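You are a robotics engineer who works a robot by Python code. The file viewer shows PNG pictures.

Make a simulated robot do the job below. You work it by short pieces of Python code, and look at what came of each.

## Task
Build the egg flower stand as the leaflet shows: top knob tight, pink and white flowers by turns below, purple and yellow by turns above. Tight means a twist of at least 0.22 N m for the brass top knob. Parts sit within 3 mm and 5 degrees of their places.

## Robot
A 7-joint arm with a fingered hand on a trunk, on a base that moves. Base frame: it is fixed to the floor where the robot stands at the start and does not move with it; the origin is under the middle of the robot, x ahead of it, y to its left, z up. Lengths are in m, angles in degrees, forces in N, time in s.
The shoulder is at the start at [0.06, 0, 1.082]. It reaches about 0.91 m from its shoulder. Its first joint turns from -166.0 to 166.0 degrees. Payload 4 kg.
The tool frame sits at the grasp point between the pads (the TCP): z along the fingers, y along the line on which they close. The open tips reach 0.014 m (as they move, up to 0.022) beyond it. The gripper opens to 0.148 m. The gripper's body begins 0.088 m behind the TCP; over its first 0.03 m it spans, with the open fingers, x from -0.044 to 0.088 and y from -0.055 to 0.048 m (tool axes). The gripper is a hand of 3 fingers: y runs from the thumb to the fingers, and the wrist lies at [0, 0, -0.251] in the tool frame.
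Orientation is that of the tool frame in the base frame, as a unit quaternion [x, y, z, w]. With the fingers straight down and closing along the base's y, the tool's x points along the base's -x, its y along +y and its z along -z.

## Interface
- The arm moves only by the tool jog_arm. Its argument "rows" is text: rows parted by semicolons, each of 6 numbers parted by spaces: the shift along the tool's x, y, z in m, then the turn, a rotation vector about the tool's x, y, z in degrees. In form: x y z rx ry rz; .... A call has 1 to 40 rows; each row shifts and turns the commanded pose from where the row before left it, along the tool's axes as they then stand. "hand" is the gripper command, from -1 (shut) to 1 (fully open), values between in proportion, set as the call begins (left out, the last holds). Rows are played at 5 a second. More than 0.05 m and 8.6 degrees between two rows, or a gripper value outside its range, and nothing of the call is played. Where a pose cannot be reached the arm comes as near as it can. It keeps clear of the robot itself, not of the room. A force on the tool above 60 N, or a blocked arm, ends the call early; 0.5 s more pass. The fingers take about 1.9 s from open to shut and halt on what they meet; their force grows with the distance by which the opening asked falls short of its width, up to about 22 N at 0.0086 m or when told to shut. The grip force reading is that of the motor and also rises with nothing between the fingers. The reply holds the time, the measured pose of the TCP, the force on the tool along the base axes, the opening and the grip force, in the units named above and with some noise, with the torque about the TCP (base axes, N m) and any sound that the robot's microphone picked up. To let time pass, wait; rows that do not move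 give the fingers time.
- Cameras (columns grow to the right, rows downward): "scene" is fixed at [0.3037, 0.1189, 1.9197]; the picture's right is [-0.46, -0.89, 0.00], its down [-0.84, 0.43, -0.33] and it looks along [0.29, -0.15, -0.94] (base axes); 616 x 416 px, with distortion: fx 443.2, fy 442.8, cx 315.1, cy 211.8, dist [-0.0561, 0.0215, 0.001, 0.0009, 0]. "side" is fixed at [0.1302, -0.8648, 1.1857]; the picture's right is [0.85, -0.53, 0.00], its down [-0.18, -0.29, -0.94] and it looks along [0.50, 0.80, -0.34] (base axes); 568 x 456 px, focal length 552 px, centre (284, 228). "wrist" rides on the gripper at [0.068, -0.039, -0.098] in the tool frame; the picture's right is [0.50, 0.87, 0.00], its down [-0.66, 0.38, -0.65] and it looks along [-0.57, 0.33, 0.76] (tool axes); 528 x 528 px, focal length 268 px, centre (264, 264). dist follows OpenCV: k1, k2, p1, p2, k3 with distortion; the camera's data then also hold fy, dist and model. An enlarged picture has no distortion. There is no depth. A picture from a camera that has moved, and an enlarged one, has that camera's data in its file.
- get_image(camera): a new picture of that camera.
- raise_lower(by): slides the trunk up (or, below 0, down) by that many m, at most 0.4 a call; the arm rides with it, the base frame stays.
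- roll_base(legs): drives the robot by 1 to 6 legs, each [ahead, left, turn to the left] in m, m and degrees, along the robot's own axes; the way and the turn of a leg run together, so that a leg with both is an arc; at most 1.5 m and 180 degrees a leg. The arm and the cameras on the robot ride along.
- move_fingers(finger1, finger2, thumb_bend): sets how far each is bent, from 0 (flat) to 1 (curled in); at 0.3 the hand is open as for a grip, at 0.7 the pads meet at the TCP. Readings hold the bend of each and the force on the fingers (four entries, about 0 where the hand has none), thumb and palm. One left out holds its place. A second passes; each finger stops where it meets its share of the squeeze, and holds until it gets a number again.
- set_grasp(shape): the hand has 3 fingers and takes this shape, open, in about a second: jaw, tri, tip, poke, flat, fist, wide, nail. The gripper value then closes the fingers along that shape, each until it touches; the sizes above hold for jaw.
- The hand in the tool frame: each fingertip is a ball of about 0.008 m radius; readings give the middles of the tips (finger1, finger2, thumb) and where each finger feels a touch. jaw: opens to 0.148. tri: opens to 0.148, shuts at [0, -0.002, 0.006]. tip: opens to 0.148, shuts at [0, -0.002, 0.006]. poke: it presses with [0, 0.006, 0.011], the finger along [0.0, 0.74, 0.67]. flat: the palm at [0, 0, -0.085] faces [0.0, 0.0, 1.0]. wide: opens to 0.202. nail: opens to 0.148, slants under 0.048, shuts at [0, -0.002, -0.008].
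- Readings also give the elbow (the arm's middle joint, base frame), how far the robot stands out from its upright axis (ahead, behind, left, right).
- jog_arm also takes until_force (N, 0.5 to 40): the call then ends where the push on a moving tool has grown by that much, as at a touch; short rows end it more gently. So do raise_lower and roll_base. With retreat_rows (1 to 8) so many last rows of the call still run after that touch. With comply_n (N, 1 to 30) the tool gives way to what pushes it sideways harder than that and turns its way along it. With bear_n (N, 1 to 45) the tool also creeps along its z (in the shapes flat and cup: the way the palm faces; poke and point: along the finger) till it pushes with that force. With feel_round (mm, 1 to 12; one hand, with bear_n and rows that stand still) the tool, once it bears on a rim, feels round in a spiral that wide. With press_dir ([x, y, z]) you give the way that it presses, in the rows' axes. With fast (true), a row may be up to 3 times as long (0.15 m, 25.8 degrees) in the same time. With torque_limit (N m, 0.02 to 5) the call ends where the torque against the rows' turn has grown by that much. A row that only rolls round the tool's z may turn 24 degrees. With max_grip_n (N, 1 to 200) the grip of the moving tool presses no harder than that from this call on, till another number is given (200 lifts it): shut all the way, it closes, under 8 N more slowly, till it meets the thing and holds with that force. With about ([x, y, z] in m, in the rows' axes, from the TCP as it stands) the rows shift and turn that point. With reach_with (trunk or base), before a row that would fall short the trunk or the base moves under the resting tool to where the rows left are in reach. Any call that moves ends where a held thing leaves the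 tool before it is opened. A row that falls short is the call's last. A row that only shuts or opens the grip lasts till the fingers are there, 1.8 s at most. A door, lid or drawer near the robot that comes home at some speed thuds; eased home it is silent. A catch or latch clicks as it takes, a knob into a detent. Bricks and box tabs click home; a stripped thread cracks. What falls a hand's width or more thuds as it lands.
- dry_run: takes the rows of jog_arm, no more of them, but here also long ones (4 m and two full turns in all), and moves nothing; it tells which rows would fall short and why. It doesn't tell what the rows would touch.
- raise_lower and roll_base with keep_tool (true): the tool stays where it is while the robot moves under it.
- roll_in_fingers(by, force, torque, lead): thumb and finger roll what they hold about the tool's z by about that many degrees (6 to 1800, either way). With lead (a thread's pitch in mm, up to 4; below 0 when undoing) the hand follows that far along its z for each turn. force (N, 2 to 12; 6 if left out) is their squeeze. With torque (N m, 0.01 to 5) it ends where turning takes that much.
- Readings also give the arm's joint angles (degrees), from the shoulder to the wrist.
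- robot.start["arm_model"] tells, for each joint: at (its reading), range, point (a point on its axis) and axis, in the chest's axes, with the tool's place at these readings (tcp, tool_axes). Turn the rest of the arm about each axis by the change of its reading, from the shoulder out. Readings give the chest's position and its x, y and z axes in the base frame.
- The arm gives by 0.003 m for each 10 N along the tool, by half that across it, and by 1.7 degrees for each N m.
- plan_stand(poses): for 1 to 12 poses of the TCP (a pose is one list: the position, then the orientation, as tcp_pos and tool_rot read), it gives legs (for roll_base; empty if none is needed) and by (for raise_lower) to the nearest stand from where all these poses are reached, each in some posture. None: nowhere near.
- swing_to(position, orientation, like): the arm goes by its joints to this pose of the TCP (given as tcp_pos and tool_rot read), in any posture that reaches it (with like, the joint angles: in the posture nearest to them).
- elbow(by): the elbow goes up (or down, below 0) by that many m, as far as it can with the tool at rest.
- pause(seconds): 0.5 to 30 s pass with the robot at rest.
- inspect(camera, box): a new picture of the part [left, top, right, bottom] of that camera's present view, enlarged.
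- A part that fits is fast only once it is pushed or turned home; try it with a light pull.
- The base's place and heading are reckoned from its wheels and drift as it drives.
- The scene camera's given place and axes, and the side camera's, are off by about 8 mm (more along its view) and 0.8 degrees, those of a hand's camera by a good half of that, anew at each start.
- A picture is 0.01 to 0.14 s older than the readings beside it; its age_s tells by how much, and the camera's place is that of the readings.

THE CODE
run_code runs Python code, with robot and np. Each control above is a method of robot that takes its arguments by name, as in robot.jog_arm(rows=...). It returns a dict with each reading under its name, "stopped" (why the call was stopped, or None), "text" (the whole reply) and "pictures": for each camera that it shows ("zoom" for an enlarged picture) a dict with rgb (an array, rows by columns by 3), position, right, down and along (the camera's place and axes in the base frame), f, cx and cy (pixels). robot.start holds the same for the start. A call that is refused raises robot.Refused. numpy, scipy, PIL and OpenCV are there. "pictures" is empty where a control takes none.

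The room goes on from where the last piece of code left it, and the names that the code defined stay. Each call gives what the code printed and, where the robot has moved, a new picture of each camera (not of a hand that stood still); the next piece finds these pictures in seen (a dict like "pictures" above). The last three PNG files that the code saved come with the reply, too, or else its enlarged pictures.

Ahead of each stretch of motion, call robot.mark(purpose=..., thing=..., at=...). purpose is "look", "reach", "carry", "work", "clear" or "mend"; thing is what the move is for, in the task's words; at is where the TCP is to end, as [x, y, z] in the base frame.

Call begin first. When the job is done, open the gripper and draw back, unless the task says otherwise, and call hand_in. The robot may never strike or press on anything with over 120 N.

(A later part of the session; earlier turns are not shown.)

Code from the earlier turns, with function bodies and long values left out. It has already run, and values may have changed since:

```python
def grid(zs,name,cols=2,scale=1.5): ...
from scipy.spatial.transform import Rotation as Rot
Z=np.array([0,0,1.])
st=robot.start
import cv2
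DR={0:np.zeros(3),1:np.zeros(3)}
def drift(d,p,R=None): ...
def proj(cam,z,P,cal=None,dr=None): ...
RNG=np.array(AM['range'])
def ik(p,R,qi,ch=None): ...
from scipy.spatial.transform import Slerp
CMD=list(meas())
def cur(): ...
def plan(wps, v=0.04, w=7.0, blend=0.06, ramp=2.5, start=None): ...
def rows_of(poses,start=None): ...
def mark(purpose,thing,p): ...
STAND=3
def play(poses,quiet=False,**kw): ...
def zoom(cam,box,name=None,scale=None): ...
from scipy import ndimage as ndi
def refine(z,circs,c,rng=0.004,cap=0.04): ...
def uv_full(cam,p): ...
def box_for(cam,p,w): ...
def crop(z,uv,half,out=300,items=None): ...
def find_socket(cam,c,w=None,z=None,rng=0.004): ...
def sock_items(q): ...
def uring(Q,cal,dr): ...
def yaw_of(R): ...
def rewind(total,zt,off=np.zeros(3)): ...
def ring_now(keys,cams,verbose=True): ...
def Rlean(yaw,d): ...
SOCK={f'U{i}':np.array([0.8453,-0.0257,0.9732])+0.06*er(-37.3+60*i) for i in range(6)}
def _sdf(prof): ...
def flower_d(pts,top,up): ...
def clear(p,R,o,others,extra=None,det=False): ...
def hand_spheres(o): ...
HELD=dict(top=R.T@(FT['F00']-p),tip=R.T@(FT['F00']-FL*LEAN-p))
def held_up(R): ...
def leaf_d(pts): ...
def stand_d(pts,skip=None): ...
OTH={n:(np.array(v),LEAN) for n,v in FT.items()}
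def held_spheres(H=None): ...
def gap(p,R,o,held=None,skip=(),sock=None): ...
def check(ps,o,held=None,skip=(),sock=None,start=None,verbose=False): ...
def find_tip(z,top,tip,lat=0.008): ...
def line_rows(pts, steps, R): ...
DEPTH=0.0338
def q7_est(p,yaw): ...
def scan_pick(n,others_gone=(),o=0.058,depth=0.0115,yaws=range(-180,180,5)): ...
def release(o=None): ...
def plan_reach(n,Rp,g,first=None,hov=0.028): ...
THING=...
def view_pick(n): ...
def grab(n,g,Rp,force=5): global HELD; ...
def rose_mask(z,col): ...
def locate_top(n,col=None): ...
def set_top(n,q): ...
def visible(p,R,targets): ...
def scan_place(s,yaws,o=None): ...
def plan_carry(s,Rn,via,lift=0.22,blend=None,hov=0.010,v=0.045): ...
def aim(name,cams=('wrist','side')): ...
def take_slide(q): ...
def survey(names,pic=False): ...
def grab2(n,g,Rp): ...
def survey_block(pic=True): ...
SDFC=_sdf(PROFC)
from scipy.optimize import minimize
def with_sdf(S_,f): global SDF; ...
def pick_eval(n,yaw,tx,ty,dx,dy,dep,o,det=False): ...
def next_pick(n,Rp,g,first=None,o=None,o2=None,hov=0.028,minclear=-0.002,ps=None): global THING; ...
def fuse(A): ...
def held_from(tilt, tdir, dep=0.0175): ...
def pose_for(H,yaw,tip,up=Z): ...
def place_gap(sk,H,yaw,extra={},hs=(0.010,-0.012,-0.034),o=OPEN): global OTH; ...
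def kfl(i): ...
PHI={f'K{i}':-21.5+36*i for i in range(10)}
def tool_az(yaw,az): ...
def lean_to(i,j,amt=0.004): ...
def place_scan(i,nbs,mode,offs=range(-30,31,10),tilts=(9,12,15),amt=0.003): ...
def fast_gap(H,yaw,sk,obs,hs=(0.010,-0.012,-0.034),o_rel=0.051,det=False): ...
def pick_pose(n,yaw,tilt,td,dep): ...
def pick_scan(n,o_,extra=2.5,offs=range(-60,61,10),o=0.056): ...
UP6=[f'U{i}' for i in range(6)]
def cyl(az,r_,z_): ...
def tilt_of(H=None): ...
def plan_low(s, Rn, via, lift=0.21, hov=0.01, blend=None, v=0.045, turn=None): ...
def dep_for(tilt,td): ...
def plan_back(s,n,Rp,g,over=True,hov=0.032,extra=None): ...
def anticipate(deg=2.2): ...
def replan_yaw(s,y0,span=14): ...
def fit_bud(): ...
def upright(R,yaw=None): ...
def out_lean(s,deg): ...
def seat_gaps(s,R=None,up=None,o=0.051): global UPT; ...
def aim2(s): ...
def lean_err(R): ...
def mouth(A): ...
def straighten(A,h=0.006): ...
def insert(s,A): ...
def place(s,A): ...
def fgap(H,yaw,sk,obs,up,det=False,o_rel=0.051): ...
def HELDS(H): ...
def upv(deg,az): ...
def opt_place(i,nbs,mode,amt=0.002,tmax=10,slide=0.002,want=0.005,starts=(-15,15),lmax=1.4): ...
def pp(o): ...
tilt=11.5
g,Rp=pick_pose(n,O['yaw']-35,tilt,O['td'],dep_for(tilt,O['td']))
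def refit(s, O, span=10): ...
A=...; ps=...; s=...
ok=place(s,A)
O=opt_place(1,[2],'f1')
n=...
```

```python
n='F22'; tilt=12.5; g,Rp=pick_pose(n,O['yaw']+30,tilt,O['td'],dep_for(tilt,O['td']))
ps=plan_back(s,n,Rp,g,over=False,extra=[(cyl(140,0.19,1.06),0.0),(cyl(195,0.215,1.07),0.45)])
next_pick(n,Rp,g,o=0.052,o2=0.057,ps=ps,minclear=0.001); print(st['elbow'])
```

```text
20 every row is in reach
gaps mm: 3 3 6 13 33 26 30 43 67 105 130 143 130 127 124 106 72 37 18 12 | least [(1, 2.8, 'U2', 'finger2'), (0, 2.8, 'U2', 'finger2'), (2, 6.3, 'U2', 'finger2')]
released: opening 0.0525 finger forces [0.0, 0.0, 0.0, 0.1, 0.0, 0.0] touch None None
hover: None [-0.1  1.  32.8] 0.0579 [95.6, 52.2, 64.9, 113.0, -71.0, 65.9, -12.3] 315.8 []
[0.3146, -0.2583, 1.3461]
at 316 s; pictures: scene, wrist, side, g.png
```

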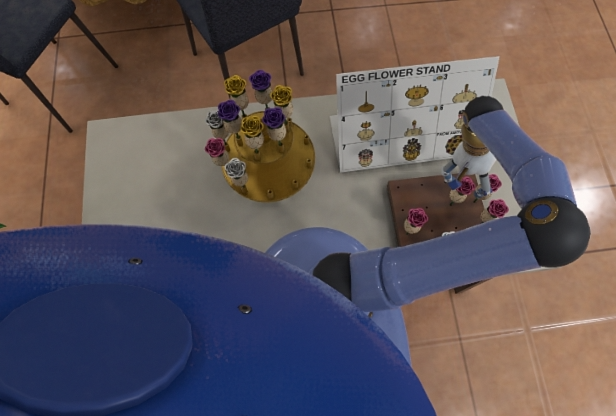

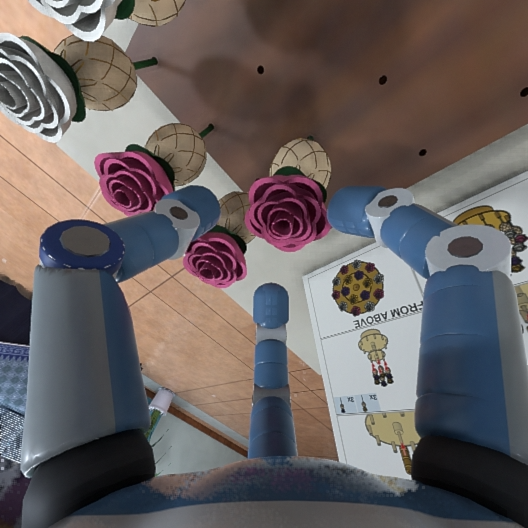

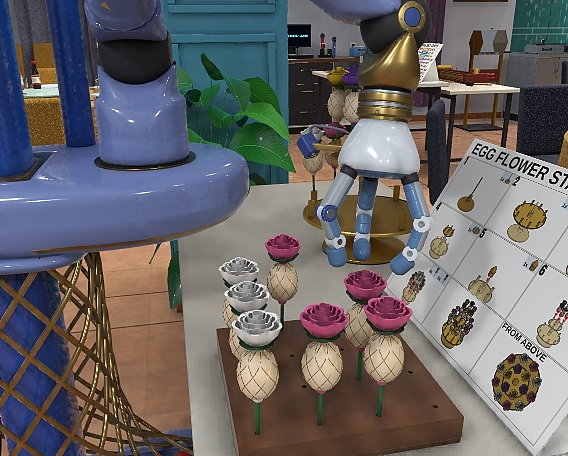

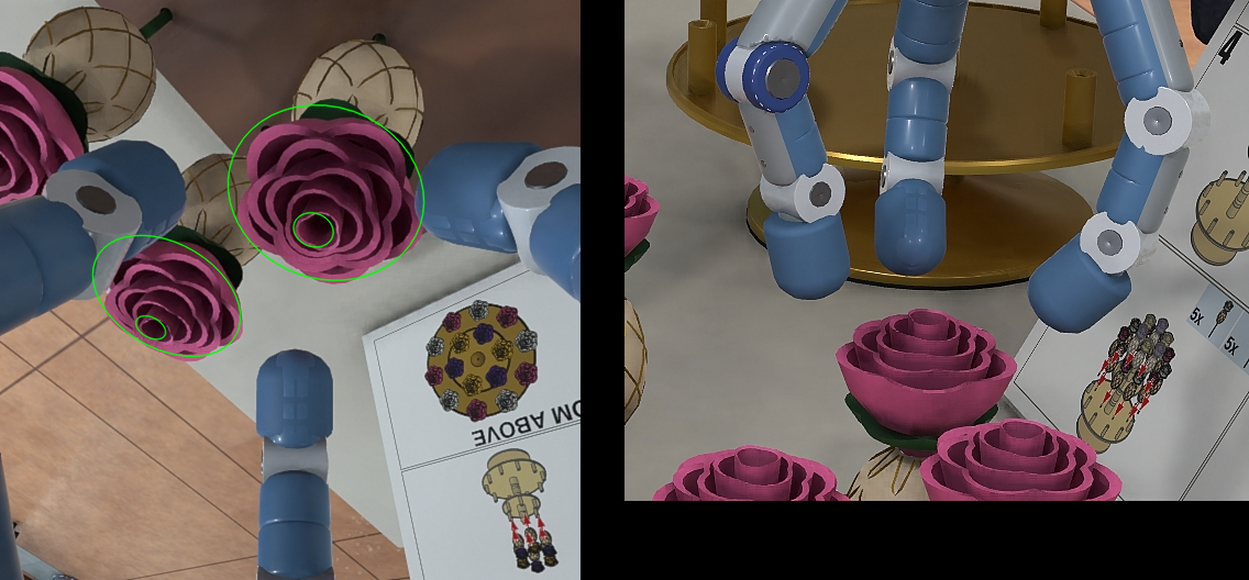

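```python
survey(UP6+['K2','K3','K4'])
if grab2(n,g,Rp):
    print(np.round(tilt_of(),1)); anticipate(2.5); s='K1'; y,UPT=refit(s,O); Rn=upright(cur()[1],y)
    ps,tgt,c=plan_low(s,Rn,[cyl(285,0.165,1.0),cyl(335,0.185,0.985),cyl(5,0.17,0.895)],lift=0.22,turn=[0.8,1,1],blend=[0.07,0.07,0.06,0.035])
    if c>0.003:
        mark('carry',THING,tgt-(DEPTH+0.01)*Z); r=play(ps); print(r['elbow']); A=aim2(s)
```

```text
U0 [-1.8  6.5] 0.95 | U1 [4.  2.8] 0.95 | U2 [-3.9  3.3] 0.94 | U3 [-4.2 -1.7] 0.95 | U4 [1.9 8.3] 0.94 | U5 [-4.7  5. ] 0.95 | K2 [4.8 1.3] 0.96 | K3 [-4.4  5.8] 0.94 | K4 [-8.5  3.5] 0.98 | 
down: None [ 0.8 -0.5  0.6] [-0.1, 0.6, 0.0] [0.1, 0.0, 0.1, 0.0, 0.0, 0.1] None
shut: opening 0.0423 forces [4.4, 4.3, 0.0, 0.0, 3.6, 0.0] ft [0.1, -0.04, 0.37] 
 tips [[0.0247, 0.0137, 0.0066], [-0.0248, 0.0136, 0.006], [0.0005, -0.0302, 0.0059]] 
 touch [[0.0198, 0.0102, 0.0046], [-0.0201, 0.0103, 0.0056], [0.0008, -0.0246, 0.0036]]
   contact below top 20.2 r 21.8   contact below top 15.7 r 23.6   contact below top 10.8 r 23.1
slide 2.0 mm, score 0.89 (next 0.43), aside 2.8
[12.5 50.6]
place yaw -122.8 (planned -122.9), flower lean 1.5 {'U1': 2.8, 'K2': 5.2}
26 would fall short: row 19, 20 (row 19: joint 6 at its end (1 is at the shoulder); short by 0.029 m and 1.0 degrees; another posture of the arm reaches the last pose; with reach_with the robot looks for a place from which the rows are in reach)
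gaps mm: 18 21 20 20 32 36 51 89 128 142 135 113 90 68 45 40 48 60 60 62 57 42 25 12 6 4 | least [(25, 4.3, 'U1', 'finger3'), (24, 6.2, 'U1', 'finger3'), (23, 12.0, 'U1', 'finger3')]
at 319 s; pictures: scene, wrist, side, 690_zoom.png, 691_zoom.png, 696_zoom.png
```

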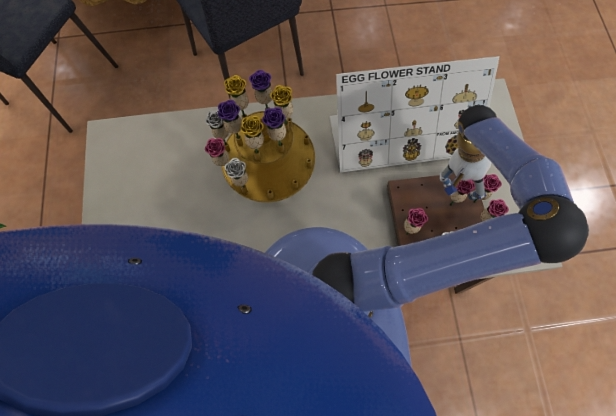

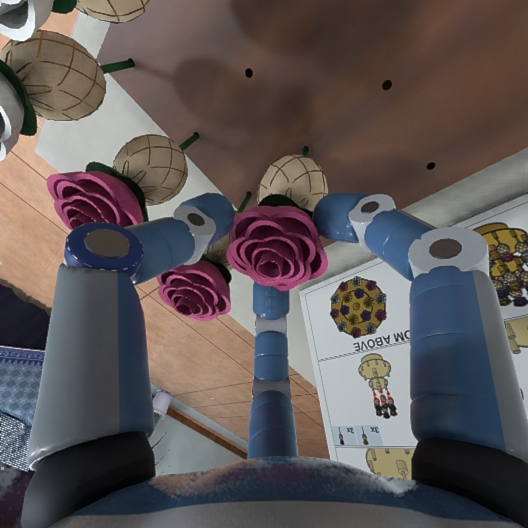

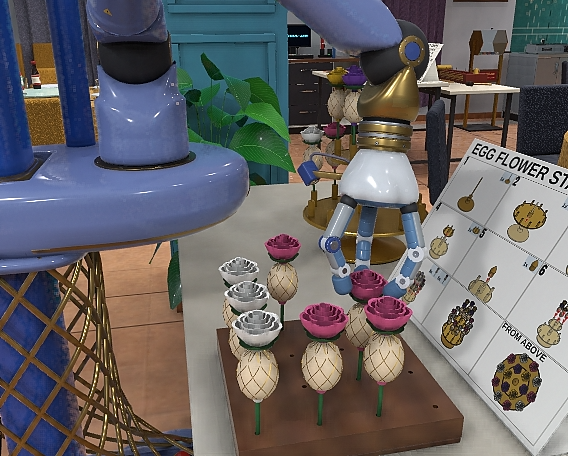

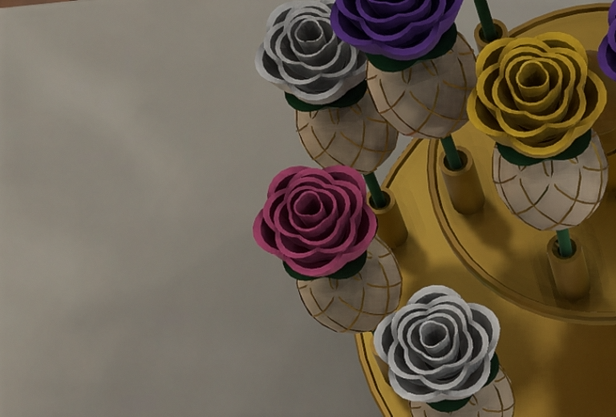

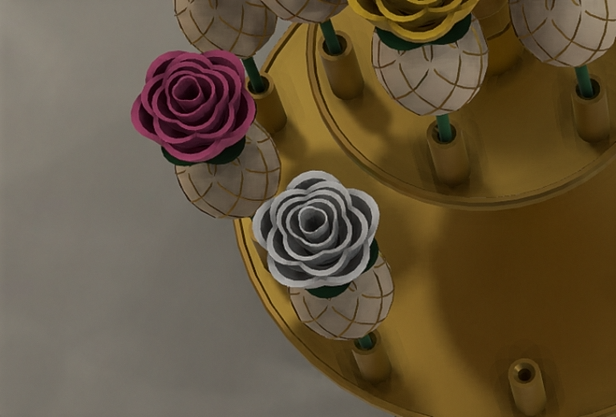

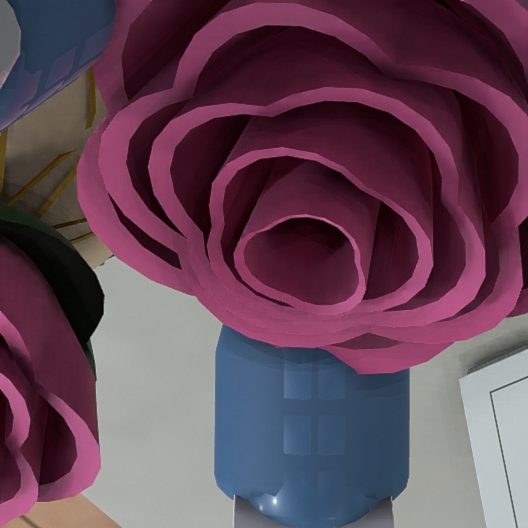

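```python
ps,tgt,c=plan_low(s,Rn,[cyl(275,0.175,0.985),cyl(325,0.19,0.925),cyl(3,0.175,0.89)],lift=0.22,turn=[0.8,1,1],blend=[0.07,0.07,0.06,0.035])
z1=zoom('side',[425,268,495,348]); z2=zoom('side',[292,50,442,270]); z3=zoom('scene',[345,130,435,172])
grid([z1,z2,z3],'g.png',cols=3,scale=1.0)
```

```text
26 would fall short: row 20 (row 20: joint 6 at its end (1 is at the shoulder); short by 0.032 m and 1.0 degrees; another posture of the arm reaches the last pose; with reach_with the robot looks for a place from which the rows are in reach)
gaps mm: 18 21 20 20 31 36 48 85 123 138 136 114 91 68 45 34 38 60 50 45 45 39 25 12 6 4 | least [(25, 4.3, 'U1', 'finger3'), (24, 6.0, 'U1', 'finger3'), (23, 12.0, 'U1', 'finger3')]
at 319 s; pictures: scene, wrist, side, g.png
```

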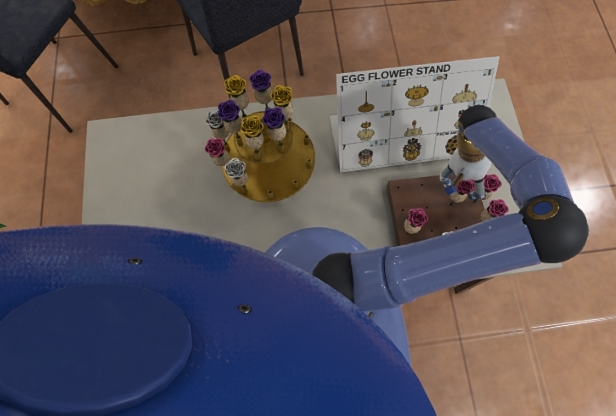

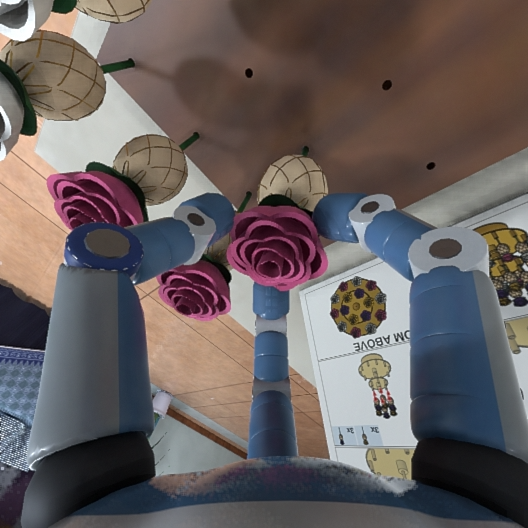

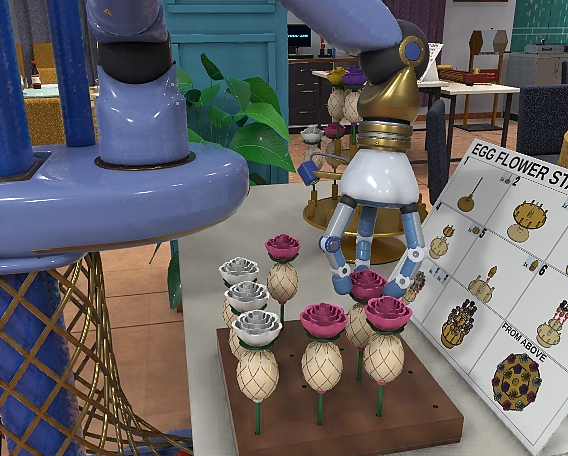

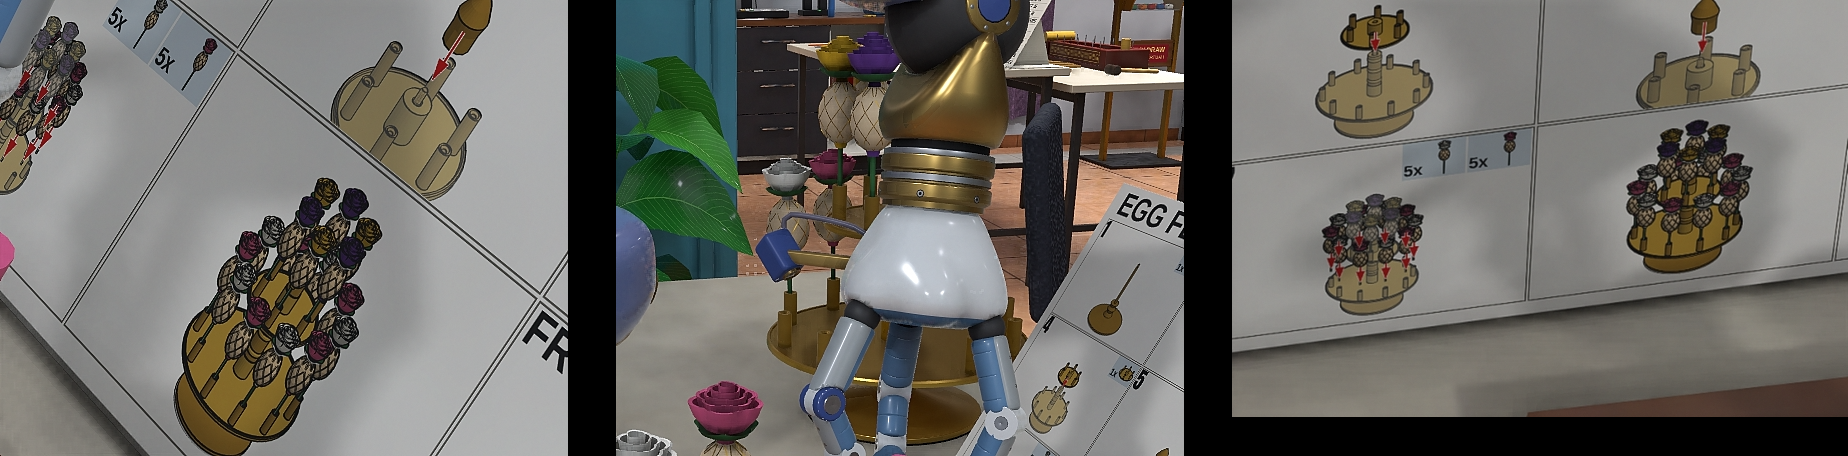

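```python
print(RNG.tolist())
q=np.array(st['joint angles'],float)
for k,(a,b) in enumerate(ps):
    q,e=ik(a,b,q)
    if k>=12: w=a-0.251*b[:,2]; print(k+1,np.round(q,0),round(e,1),'wrist dist %.3f z %.3f'%(np.linalg.norm(w-[0.405,0.006,1.151]),w[2]))
print(robot.dry_run(rows=rows_of(ps))['text'])
```

```text
[[-164.0, 164.0], [-84.0, 118.0], [-147.0, 147.0], [2.0, 147.0], [-164.0, 164.0], [-115.0, 115.0], [-172.0, 172.0]]
13 [ 35.  24.  31.  87. -22.  82.  -2.] 0.0 wrist dist 0.530 z 1.383
14 [ 28.  28.  29.  81. -21.  85.   4.] 0.0 wrist dist 0.549 z 1.385
15 [ 20.  31.  25.  74. -19.  88.   9.] 0.0 wrist dist 0.570 z 1.386
16 [ 12.  36.  20.  66. -17.  90.  13.] 0.0 wrist dist 0.592 z 1.382
17 [  5.  42.  15.  57. -15.  93.  16.] 0.0 wrist dist 0.615 z 1.372
18 [ -1.  50.  11.  44. -13.  97.  17.] 0.0 wrist dist 0.638 z 1.358
19 [ -6.  63.   9.  21. -12. 107.  19.] 0.0 wrist dist 0.662 z 1.342
20 [-11.  69. -12.  13.   7. 108.  20.] 10.9 wrist dist 0.677 z 1.326
21 [-16.  71. -27.  13.  22. 107.  22.] 14.5 wrist dist 0.682 z 1.313
22 [-21.  72. -38.  13.  34. 107.  25.] 14.0 wrist dist 0.681 z 1.300
23 [-25.  69. -31.  23.  26. 103.  26.] 0.0 wrist dist 0.661 z 1.285
24 [-28.  58. -21.  46.  15.  90.  26.] 0.0 wrist dist 0.636 z 1.275
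25 [-27.  53. -14.  54.   9.  85.  28.] 0.0 wrist dist 0.620 z 1.270
26 [-25.  52.  -9.  56.   6.  84.  30.] 0.0 wrist dist 0.615 z 1.268
would fall short: row 20 (row 20: joint 6 at its end (1 is at the shoulder); short by 0.032 m and 1.0 degrees; another posture of the arm reaches the last pose; with reach_with the robot looks for a place from which the rows are in reach)
fingertips at the last pose, as now bent (base frame): [[0.982, 0.017, 1.009], [0.956, -0.025, 1.016], [0.933, 0.019, 1.019]]
at 319 s; pictures: scene, wrist, side
```

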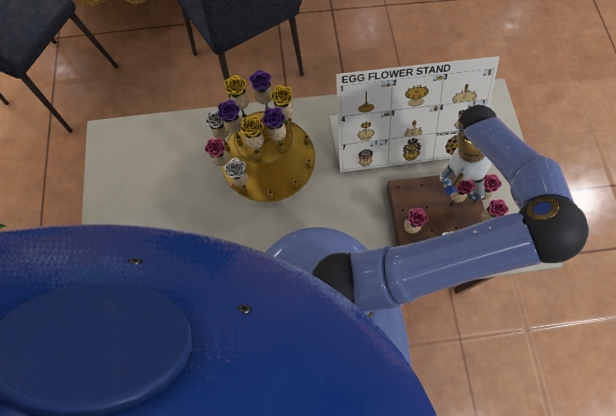

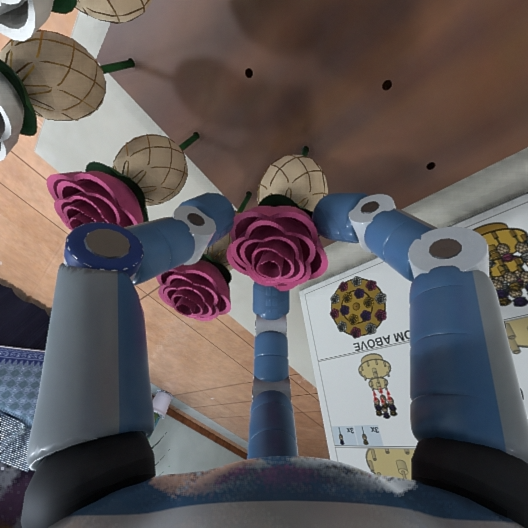

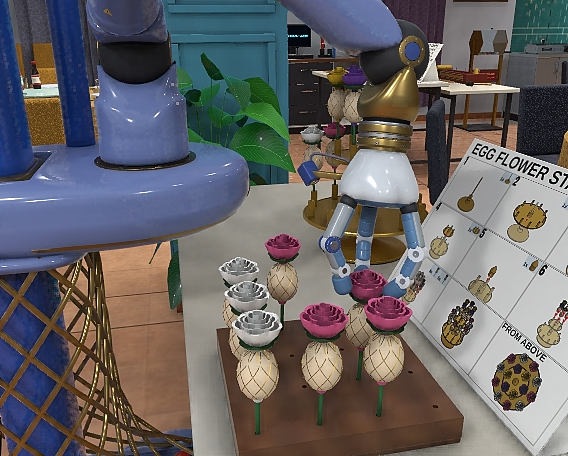

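```python
def wdist(ps): return max(np.linalg.norm(a-0.251*b[:,2]-[0.405,0.006,1.151]) for a,b in ps)
ps,tgt,c=plan_low(s,Rn,[cyl(270,0.175,0.98),cyl(322,0.165,0.905),cyl(358,0.148,0.88)],lift=0.22,turn=[0.8,1,1],blend=[0.07,0.07,0.05,0.025]); print(wdist(ps))
if c>0.003 and wdist(ps)<0.657:
    mark('carry',THING,tgt-(DEPTH+0.01)*Z); r=play(ps); print(r['elbow']); A=aim2(s)
```

```text
25 every row is in reach
gaps mm: 18 21 20 20 31 36 47 84 122 135 139 116 94 72 48 39 42 45 27 17 17 10 5 4 4 | least [(23, 4.0, 'U1', 'finger3'), (24, 4.3, 'U1', 'finger3'), (22, 4.9, 'U1', 'finger3')]
0.6533797954570755
stopped: None | time: 324.3 | tcp_pos: [0.9588, 0.0046, 1.0202] | tool_rot: [0.872, 0.479, -0.094, -0.036] | ft_force: [0.9, -0.4, -1.1] | wrist_torque: [-0.03, 0.05, 0.05] | opening: 0.0433 | finger_force: 5.2 | bend: [0.59, 0.59, 0.58] | finger forces: [3.6, 3.8, 0.0, 0.0, 3.7, 0.1] | joint angles: [3.0, 62.6, 58.3, 57.4, -46.8, 92.7, 55.2]
   track err mm/deg [-0.65  1.29 -1.42] [-0.22 -0.07  0.16] {"joints allow a turn about the tool's z of": [130.0, -230.0]}
[0.6982, -0.0885, 1.2912]
slide 0.6 mm, score 0.82 (next 0.40), aside 0.0
socket by wrist [ 1.2 -2.1  0. ] score 0.72
wrist: tip - socket [1.4 0.3 9.5] width 4.7
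side: tip right of socket 1.6 above 9.5 L 0.1712 width 4.2 n [ 0.72 -0.69  0.  ]
lean of flower 1.12 deg [0.008 0.018 1.   ] top in tool [ -1.4  -0.9 -13.9]
fused [1.4 0.3 9.5]
tilt [11.  55.9] gaps if seated {'U1': (3.1, 'palm'), 'K2': (5.6, 'f3')}
at 324 s; pictures: scene, wrist, side, a.png
```

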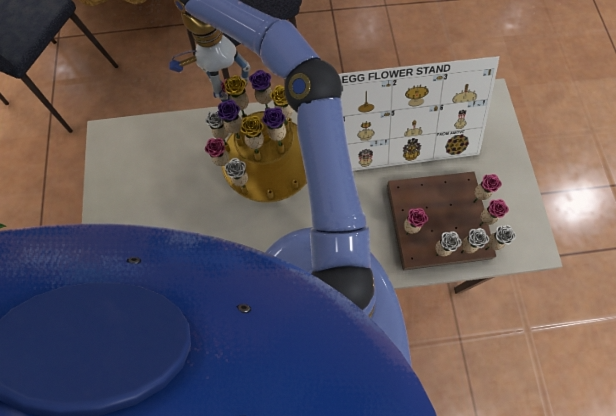

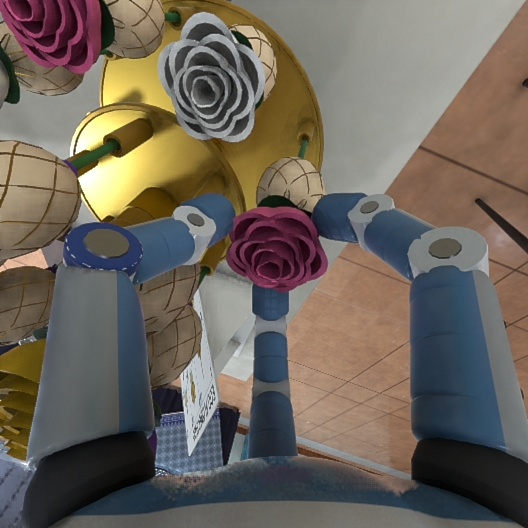

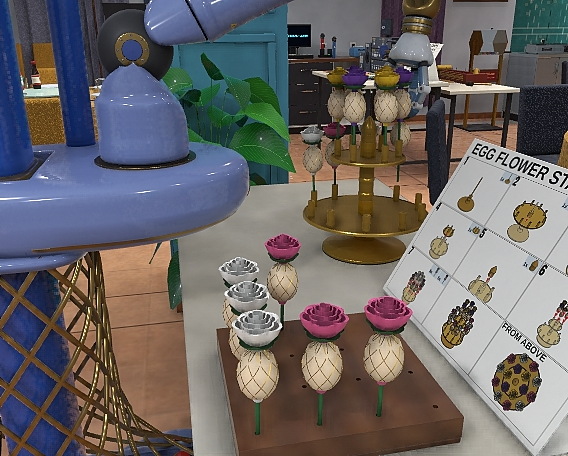

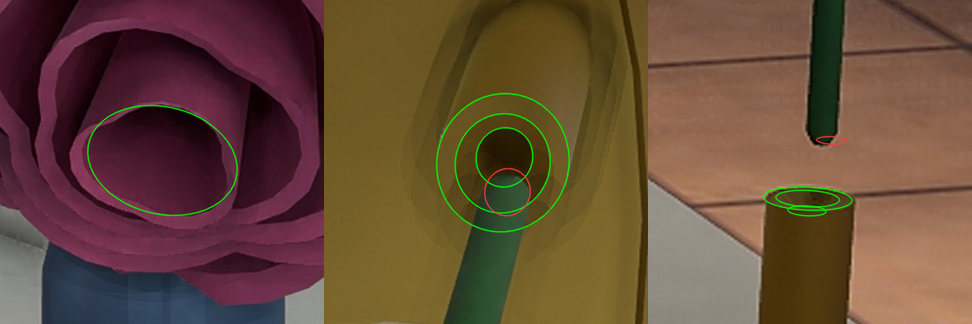

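```python
ok=place(s,A); print(ok)
O=opt_place(0,[1],'f1'); pp(O)
for n in ('F01','F03'): pick_scan(n,O,extra=2)
grid([zoom('side',box_for('side',SOCK['K1']+0.1*Z,170))],'g.png',cols=1,scale=0.8)
```

```text
insert: stopped in row 14: the force on the tool changed by as much  | depth [ 1.5 -0.3 34.6] ft [0.1, 0.2, -0.2] opening 0.0437 [3.9, 3.9, 0.0, 0.0, 4.1, 0.1] []
True
K0 d 15 tilt 8.9 lean-az 19 td 26 q7 59 flower 0.1 at 9 {'U1': 5.0, 'U0': 5.0, 'K1': 5.9}
F01 for K0 q7 -22 -60:10/36 -50:19/36 -40:21/35 -30:14/35 -20:8/34 -10:2/33 +0:-2/32 +10:-4/32 +20:-4/31 +30:-2/30 +40:2/29 +50:7/28 +60:13/28
F03 for K0 q7 -29 -60:-2/49 -50:-4/48 -40:-5/48 -30:-12/47 -20:-16/46 -10:-16/45 +0:-13/45 +10:-7/44 +20:2/43 +30:11/42 +40:4/41 +50:-4/41 +60:-11/40
at 328 s; pictures: scene, wrist, side, g.png
```

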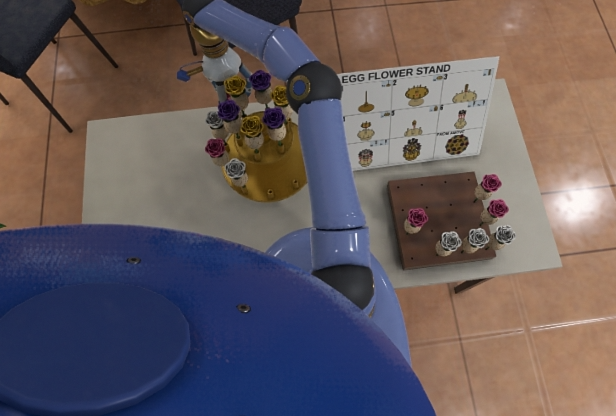

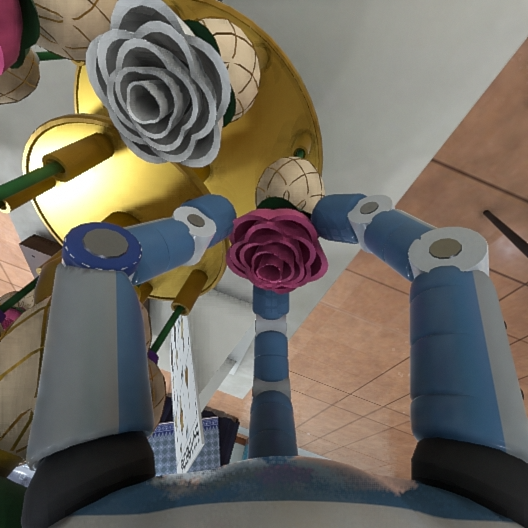

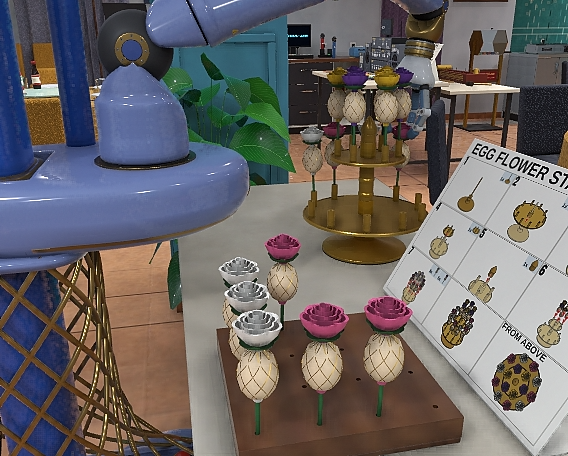

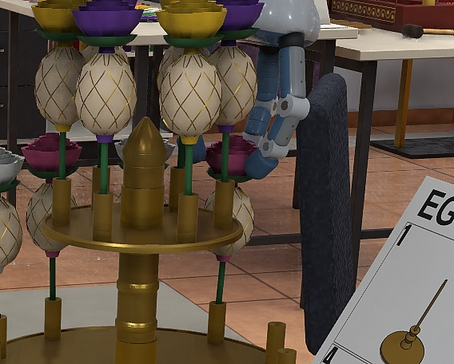

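```python
n='F03'; tilt=11; g,Rp=pick_pose(n,O['yaw']+30,tilt,O['td'],dep_for(tilt,O['td']))
def plan_back2(n,Rp,g,via,hov=0.032,rise=0.055):
    p,R=cur(); up=OTH[n][1]; sl=Slerp([0,1],Rot.from_matrix([R,Rp]))
    W=[(p+rise*UPT,R)]+[(q,sl(t).as_matrix()) for q,t in via]+[(g+0.13*up,Rp),(g+hov*up,Rp)]
    return plan(W,v=0.045,w=8,blend=[0.02]+[0.05]*len(via)+[0.08],ramp=3)
ps=plan_back2(n,Rp,g,[(cyl(0,0.148,1.035),0),(cyl(325,0.175,1.045),0.1),(cyl(275,0.185,1.075),0.4)]); print(wdist(ps))
if wdist(ps)<0.658: next_pick(n,Rp,g,o=0.052,o2=0.057,ps=ps,minclear=0.001); print(st['elbow'])
```

```text
0.6586942117493249
at 328 s; pictures: none, as the robot has not moved
```

```python
ps=plan_back2(n,Rp,g,[(cyl(0,0.146,1.033),0.03),(cyl(322,0.172,1.04),0.15),(cyl(275,0.185,1.075),0.4)]); print(wdist(ps))
if wdist(ps)<0.658: next_pick(n,Rp,g,o=0.052,o2=0.057,ps=ps,minclear=0.001); print(st['elbow'])
```

```text
0.6528479219190071
25 every row is in reach
gaps mm: 6 4 2 0 12 13 19 37 41 58 62 73 95 126 151 145 137 137 127 115 103 72 38 19 14 | least [(3, 0.4, 'U1', 'finger3'), (2, 2.3, 'U1', 'finger3'), (1, 3.5, 'U1', 'palm')]
NOT MOVED
[0.7061, -0.094, 1.2703]
at 328 s; pictures: scene, wrist, side
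```

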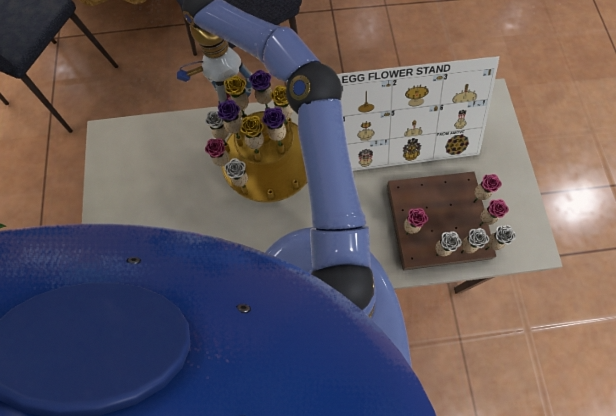

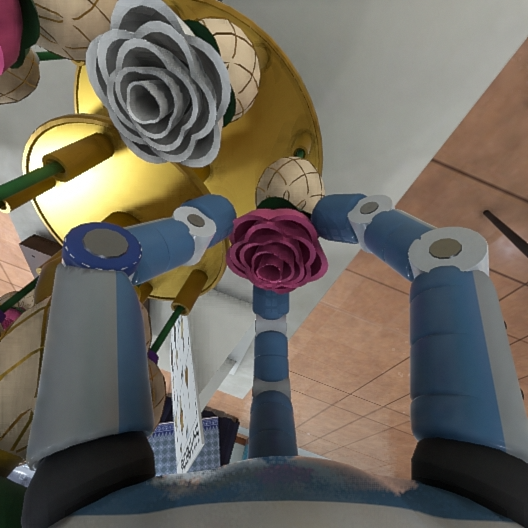

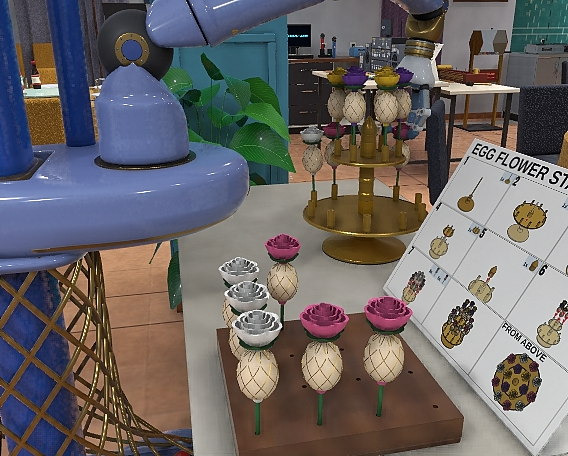

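```python
import io,contextlib
def gaps_of(ps,o,held=None,skip=(),sock=None,nrows=None):
    prev=(CMD[0],CMD[1]); out=[]
    for q,Q in ps[:nrows]:
        sl=Slerp([0,1],Rot.from_matrix([prev[1],Q])); n_=max(1,int(np.linalg.norm(q-prev[0])/0.006))
        out.append(min(gap(*drift(DR[STAND],prev[0]+(q-prev[0])*t,sl(t).as_matrix()),o,held,skip,sock)[0] for t in np.arange(1,n_+1)/n_)); prev=(q,Q)
    return np.array(out)
def own_gap(ps,s,o,nrows=8):
    # fingertips against the flower just let go, as the collision cylinder
    global OTH
    old=OTH; OTH={s:old[s]}
    try: return with_sdf(SDFC,lambda:gaps_of(ps,o,nrows=nrows))
    finally: OTH=old
for rise in (0.04,0.046):
    for az,r_,z_ in ((8,0.147,1.03),(4,0.15,1.025),(0,0.148,1.025)):
        ps=plan_back2(n,Rp,g,[(cyl(az,r_,z_),0.03),(cyl(322,0.172,1.04),0.15),(cyl(275,0.185,1.075),0.4)],rise=rise)
        print(rise,az,round(wdist(ps),3),np.round(gaps_of(ps,0.055,skip=(s,),nrows=8)*1000,1),np.round(own_gap(ps,s,0.055)*1000,0))
```

```text
0.04 8 0.652 [ 6.2  4.2  5.5  5.9 11.3 11.4 18.1 36.5] [ 1.  2.  7. 29. 38. 67. 68. 50.]
0.04 4 0.653 [ 6.2  4.2  5.   9.1 15.8 12.7 19.1 36.5] [ 1.  2.  7. 25. 37. 69. 67. 49.]
0.04 0 0.652 [ 6.2  4.2  3.8  7.1 15.3 12.9 20.1 36.5] [ 1.  1.  6. 25. 39. 72. 65. 49.]
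0.046 8 0.652 [ 6.2  3.9  5.4  5.4 10.3 11.3 17.3 35.3] [ 1.  1.  7. 30. 37. 65. 70. 50.]
0.046 4 0.653 [ 6.2  3.9  4.9  8.1 15.2 12.6 18.2 36.4] [ 1.  1.  6. 26. 35. 67. 68. 50.]
0.046 0 0.653 [ 6.2  3.9  3.9  5.7 15.7 12.7 19.2 36.5] [ 1.  1.  5. 26. 37. 70. 66. 49.]
at 328 s; pictures: none, as the robot has not moved
```

```python
ps=plan_back2(n,Rp,g,[(cyl(4,0.15,1.025),0.03),(cyl(322,0.172,1.04),0.15),(cyl(275,0.185,1.075),0.4)],rise=0.04)
next_pick(n,Rp,g,o=0.052,o2=0.057,ps=ps,minclear=0.001); print(st['elbow'])
```

```text
25 every row is in reach
gaps mm: 6 4 6 10 16 13 20 37 42 59 62 74 97 127 153 144 137 137 127 115 102 72 38 19 14 | least [(1, 4.0, 'U1', 'palm'), (2, 5.6, 'U1', 'finger3'), (0, 6.1, 'U1', 'finger3')]
released: opening 0.0522 finger forces [0.1, 0.0, 0.0, 0.0, 0.0, 0.0] touch None None
hover: None [ 0.9 -1.1 33.3] 0.0557 [111.0, 43.9, 54.8, 113.5, -63.5, 54.1, -3.2] 334.1 []
[0.2604, -0.1979, 1.3803]
at 334 s; pictures: scene, wrist, side, g.png
```

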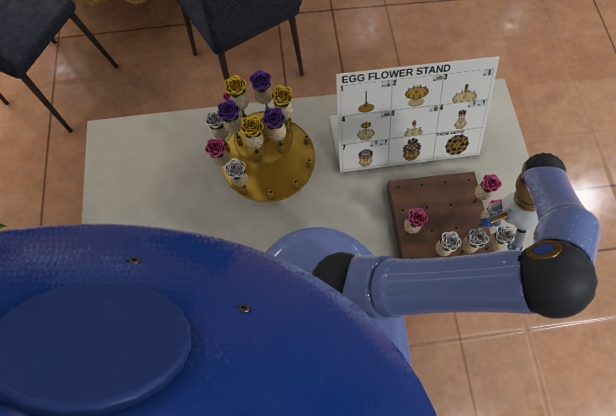

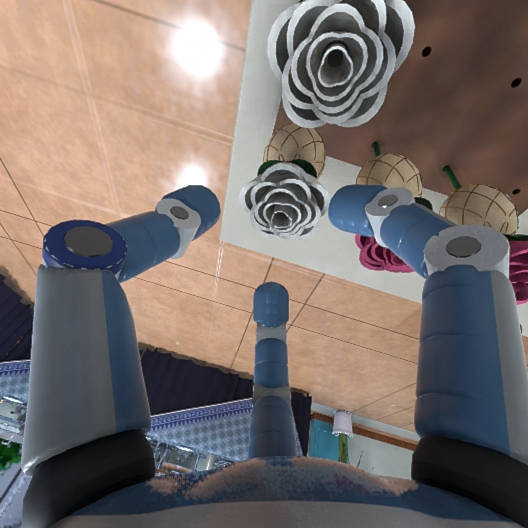

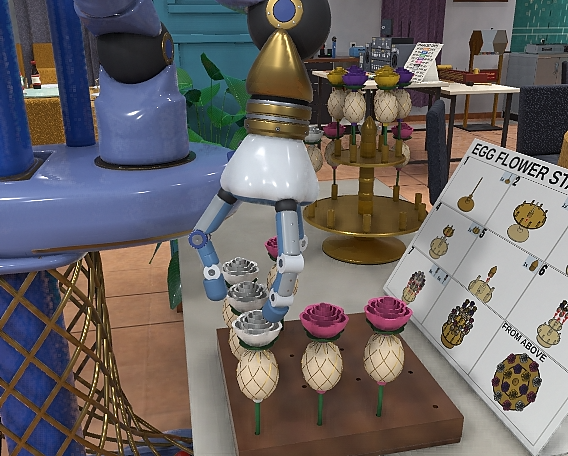

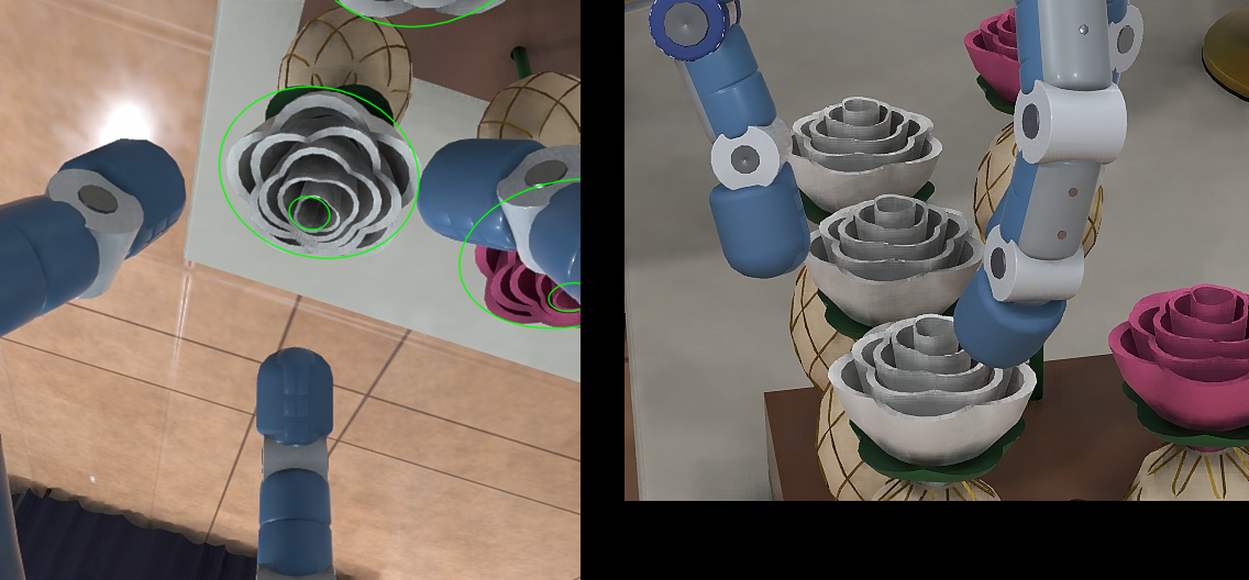

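```python
def ridge_top(n,cam):
    top,up=OTH[n]; u,v,W_,H_=uv_full(cam,top)
    if not(8<u<W_-8 and 8<v<H_-8): return None
    z=zoom(cam,box_for(cam,top,100 if cam=='wrist' else 102)); I=cv2.GaussianBlur(np.log(z['rgb'].astype(np.float32).max(2)+10),(0,0),1.3 if cam=='wrist' else 0.7)
    t=np.linspace(0,2*np.pi,30,endpoint=False); C=np.stack([np.cos(t),np.sin(t),0*t],1); rr=np.arange(0.0028,0.0066,0.0002); best=[]; c0=np.append(SOCK[n][:2],top[2])
    for dx in np.arange(-0.0104,0.0105,0.0008):
        for dy in np.arange(-0.0104,0.0105,0.0008):
            if np.hypot(dx,dy)>0.011: continue
            uv0=proj(cam,z,c0+[dx,dy,0]+rr[:,None,None]*C[None]); v=ndi.map_coordinates(I,[uv0[...,1]-.5,uv0[...,0]-.5],order=1,mode='nearest')
            rid=np.minimum(v[4:-4]-v[:-8],2*(v[4:-4]-v[8:])+0.04); best.append((np.tanh(rid.max(0)/0.12).mean()-0.6*np.tanh(np.abs(v[0]-np.median(v[0])).mean()),dx,dy))
    b=max(best); nx=max(x[0] for x in best if np.hypot(x[1]-b[1],x[2]-b[2])>0.0025); q=c0+[b[1],b[2],0]
    print(n,'by',cam,np.round((q-c0)[:2]*1000,1),'score %.2f next %.2f'%(b[0],nx))
    if b[0]>0.5 and b[0]-nx>0.15: set_top(n,q)
    return crop(z,proj(cam,z,q),200 if cam=='wrist' else 80,out=300,items=[('circ',q,0.005,(0,255,0))])
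survey(UP6+['K2','K3','K4'])
if grab2(n,g,Rp):
    print(np.round(tilt_of(),1)); anticipate(2.0); s='K0'; y,UPT=refit(s,O); Rn=upright(cur()[1],y)
    ps,tgt,c=plan_low(s,Rn,[cyl(265,0.185,0.975),cyl(318,0.165,0.89)],lift=0.22,turn=[0.8,1],blend=[0.07,0.07,0.035]); print(wdist(ps))
    if c>0.003 and wdist(ps)<0.657:
        mark('carry',THING,tgt-(DEPTH+0.01)*Z); r=play(ps); print(r['elbow']); t_=ridge_top('K1','wrist'); A=aim2(s)
        if t_: grid([t_],'t.png',cols=1,scale=1)
```

```text
U0 [-1.8  6.6] 0.95 | U1 [3.8 2.7] 0.95 | U2 [-0.5  4.6] 0.94 | U3 [-4.2 -1.7] 0.95 | U4 [1.9 8.3] 0.94 | U5 [-4.2  4.8] 0.96 | K2 [4.  1.6] 0.95 | K3 [-5.5  6.3] 0.94 | K4 [-8.8  4.2] 0.96 | 
down: None [ 0.3 -0.4 -0.7] [-0.2, 0.1, 0.1] [0.0, 0.1, 0.0, 0.1, 0.1, 0.1] None
shut: opening 0.0397 forces [5.4, 4.6, 0.0, 0.0, 4.4, 0.1] ft [-0.11, -0.05, 0.19] 
 tips [[0.0253, 0.0141, 0.0056], [-0.0252, 0.0145, 0.0061], [-0.0003, -0.0282, 0.0051]] 
 touch [[0.0208, 0.0108, 0.006], [-0.0202, 0.0108, 0.004], [0.0011, -0.0229, 0.0034]]
   contact below top 22.1 r 23.2   contact below top 13.1 r 22.7   contact below top 13.4 r 22.4
slide 1.1 mm, score 0.86 (next 0.35), aside 2.0
[11. 26.]
place yaw -157.5 (planned -157.0), flower lean 0.3 {'U1': 4.6, 'U0': 4.5, 'K1': 5.2}
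26 every row is in reach
gaps mm: 12 14 21 20 30 41 44 57 67 86 93 94 105 127 131 104 77 49 36 38 27 19 16 18 9 8 | least [(25, 7.6, 'U1', 'finger3'), (24, 9.4, 'U1', 'finger3'), (0, 11.7, 'F13', 'finger1')]
0.6252789720524262
stopped: None | time: 342.9 | tcp_pos: [0.9537, -0.0696, 1.0222] | tool_rot: [0.978, 0.193, -0.079, -0.019] | ft_force: [0.1, 0.5, -1.2] | wrist_torque: [0.02, -0.01, 0.0] | opening: 0.0395 | finger_force: 5.1 | bend: [0.59, 0.6, 0.59] | finger forces: [4.4, 2.9, 0.0, 0.0, 4.4, 0.0] | joint angles: [10.1, 58.1, 51.1, 61.2, -40.0, 86.7, 80.9]
   track err mm/deg [ 1.73 -1.57 -0.2 ] [-0.25  0.04 -0.15] {"joints allow a turn about the tool's z of": [100.0, -260.0]}
[0.6724, -0.1209, 1.3088]
K1 by wrist [ 5.6 -3.2] score 0.89 next 0.33
slide 2.1 mm, score 0.79 (next 0.40), aside -0.4
socket by wrist [ 0.3 -0.7  0. ] score 0.76
wrist: tip - socket [ 1.3  0.5 12. ] width 4.6
side: tip right of socket 0.7 above 13.3 L 0.1699 width 4.3 n [ 0.69 -0.72  0.  ]
lean of flower 0.27 deg [ 0.001 -0.004  1.   ] top in tool [ -2.3  -0.4 -14.8]
fused [ 1.5  0.7 12.7]
tilt [ 9.2 23.8] gaps if seated {'U1': (4.4, 'f3'), 'U0': (5.9, 'palm'), 'K1': (2.9, 'f3')}
at 343 s; pictures: scene, wrist, side, a.png, t.png
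```

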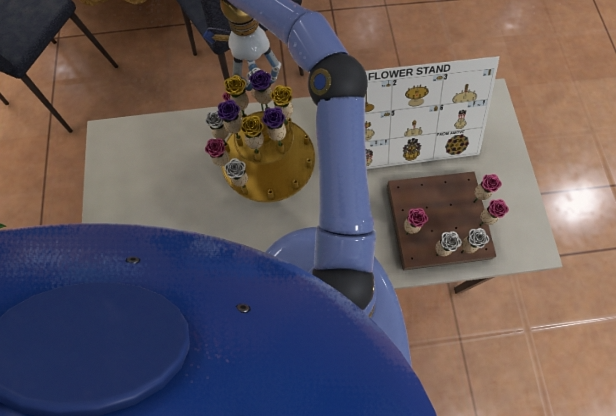

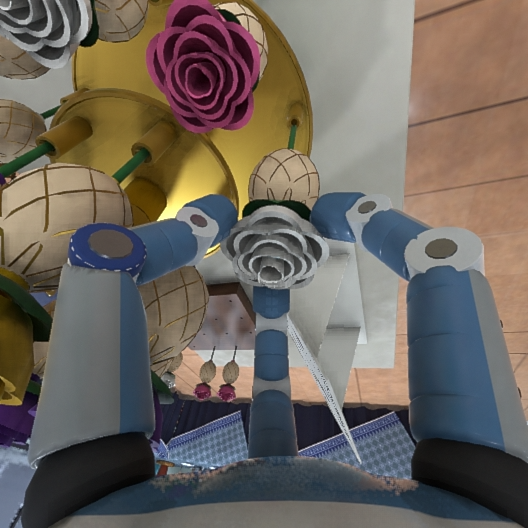

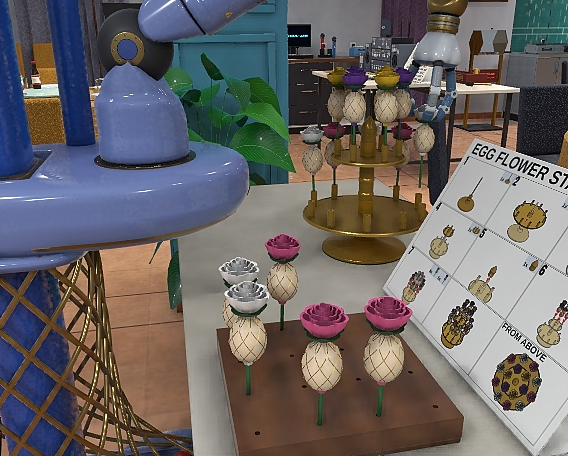

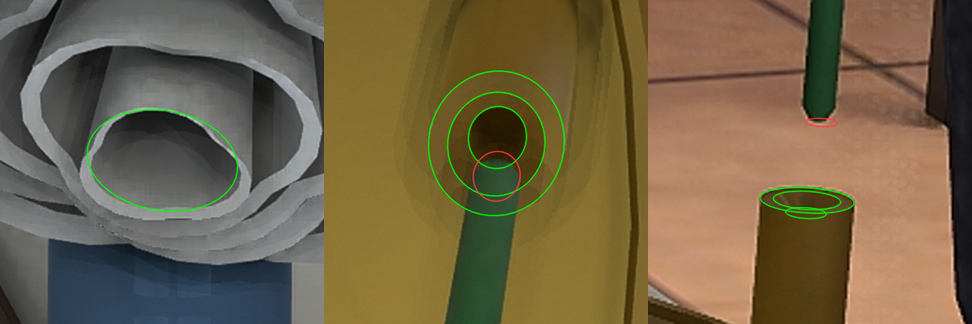

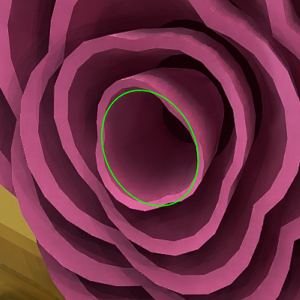

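```python
ok=place(s,A); print(ok)
O=opt_place(9,[0],'f1'); pp(O)
for n in ('F23','F13','F10'): pick_scan(n,O,extra=2)
O5=opt_place(5,[4],'f1'); pp(O5); O5t=opt_place(5,[4],'thumb'); pp(O5t)
grid([zoom('side',box_for('side',SOCK[s]+0.1*Z,170))],'g.png',cols=1,scale=0.6)
```

```text
insert: stopped in row 14: the force on the tool changed by as much  | depth [-0.1 -0.5 34.6] ft [0.1, -0.7, 0.1] opening 0.0406 [5.2, 3.1, 0.0, 0.1, 5.0, 0.0] []
True
K9 d 9 tilt 3.0 lean-az -1 td 40 q7 94 flower 1.2 at -38 {'U0': 5.0, 'K0': 5.0}
F23 for K9 q7 28 -60:2/52 -50:-2/52 -40:-5/52 -30:-5/52 -20:-4/52 -10:-0/52 +0:5/52 +10:11/52 +20:18/52 +30:22/51 +40:15/51 +50:9/51 +60:3/50
F13 for K9 q7 21 -60:4/49 -50:10/49 -40:17/49 -30:22/49 -20:14/49 -10:6/49 +0:-2/49 +10:-8/49 +20:-11/48 +30:-12/48 +40:-10/48 +50:-6/47 +60:1/47
F10 for K9 q7 37 -60:30/31 -50:30/31 -40:30/31 -30:30/31 -20:28/31 -10:22/31 +0:18/31 +10:17/31 +20:17/31 +30:20/31 +40:25/31 +50:30/30 +60:30/30
K5 d -11 tilt 8.9 lean-az 17 td 3 q7 -86 flower 1.4 at 19 {'U3': 5.0, 'K4': 5.0}
K5 d -11 tilt 8.9 lean-az 17 td -117 q7 34 flower 1.4 at 19 {'U3': 5.0, 'K4': 5.0}
at 346 s; pictures: scene, wrist, side, g.png
```

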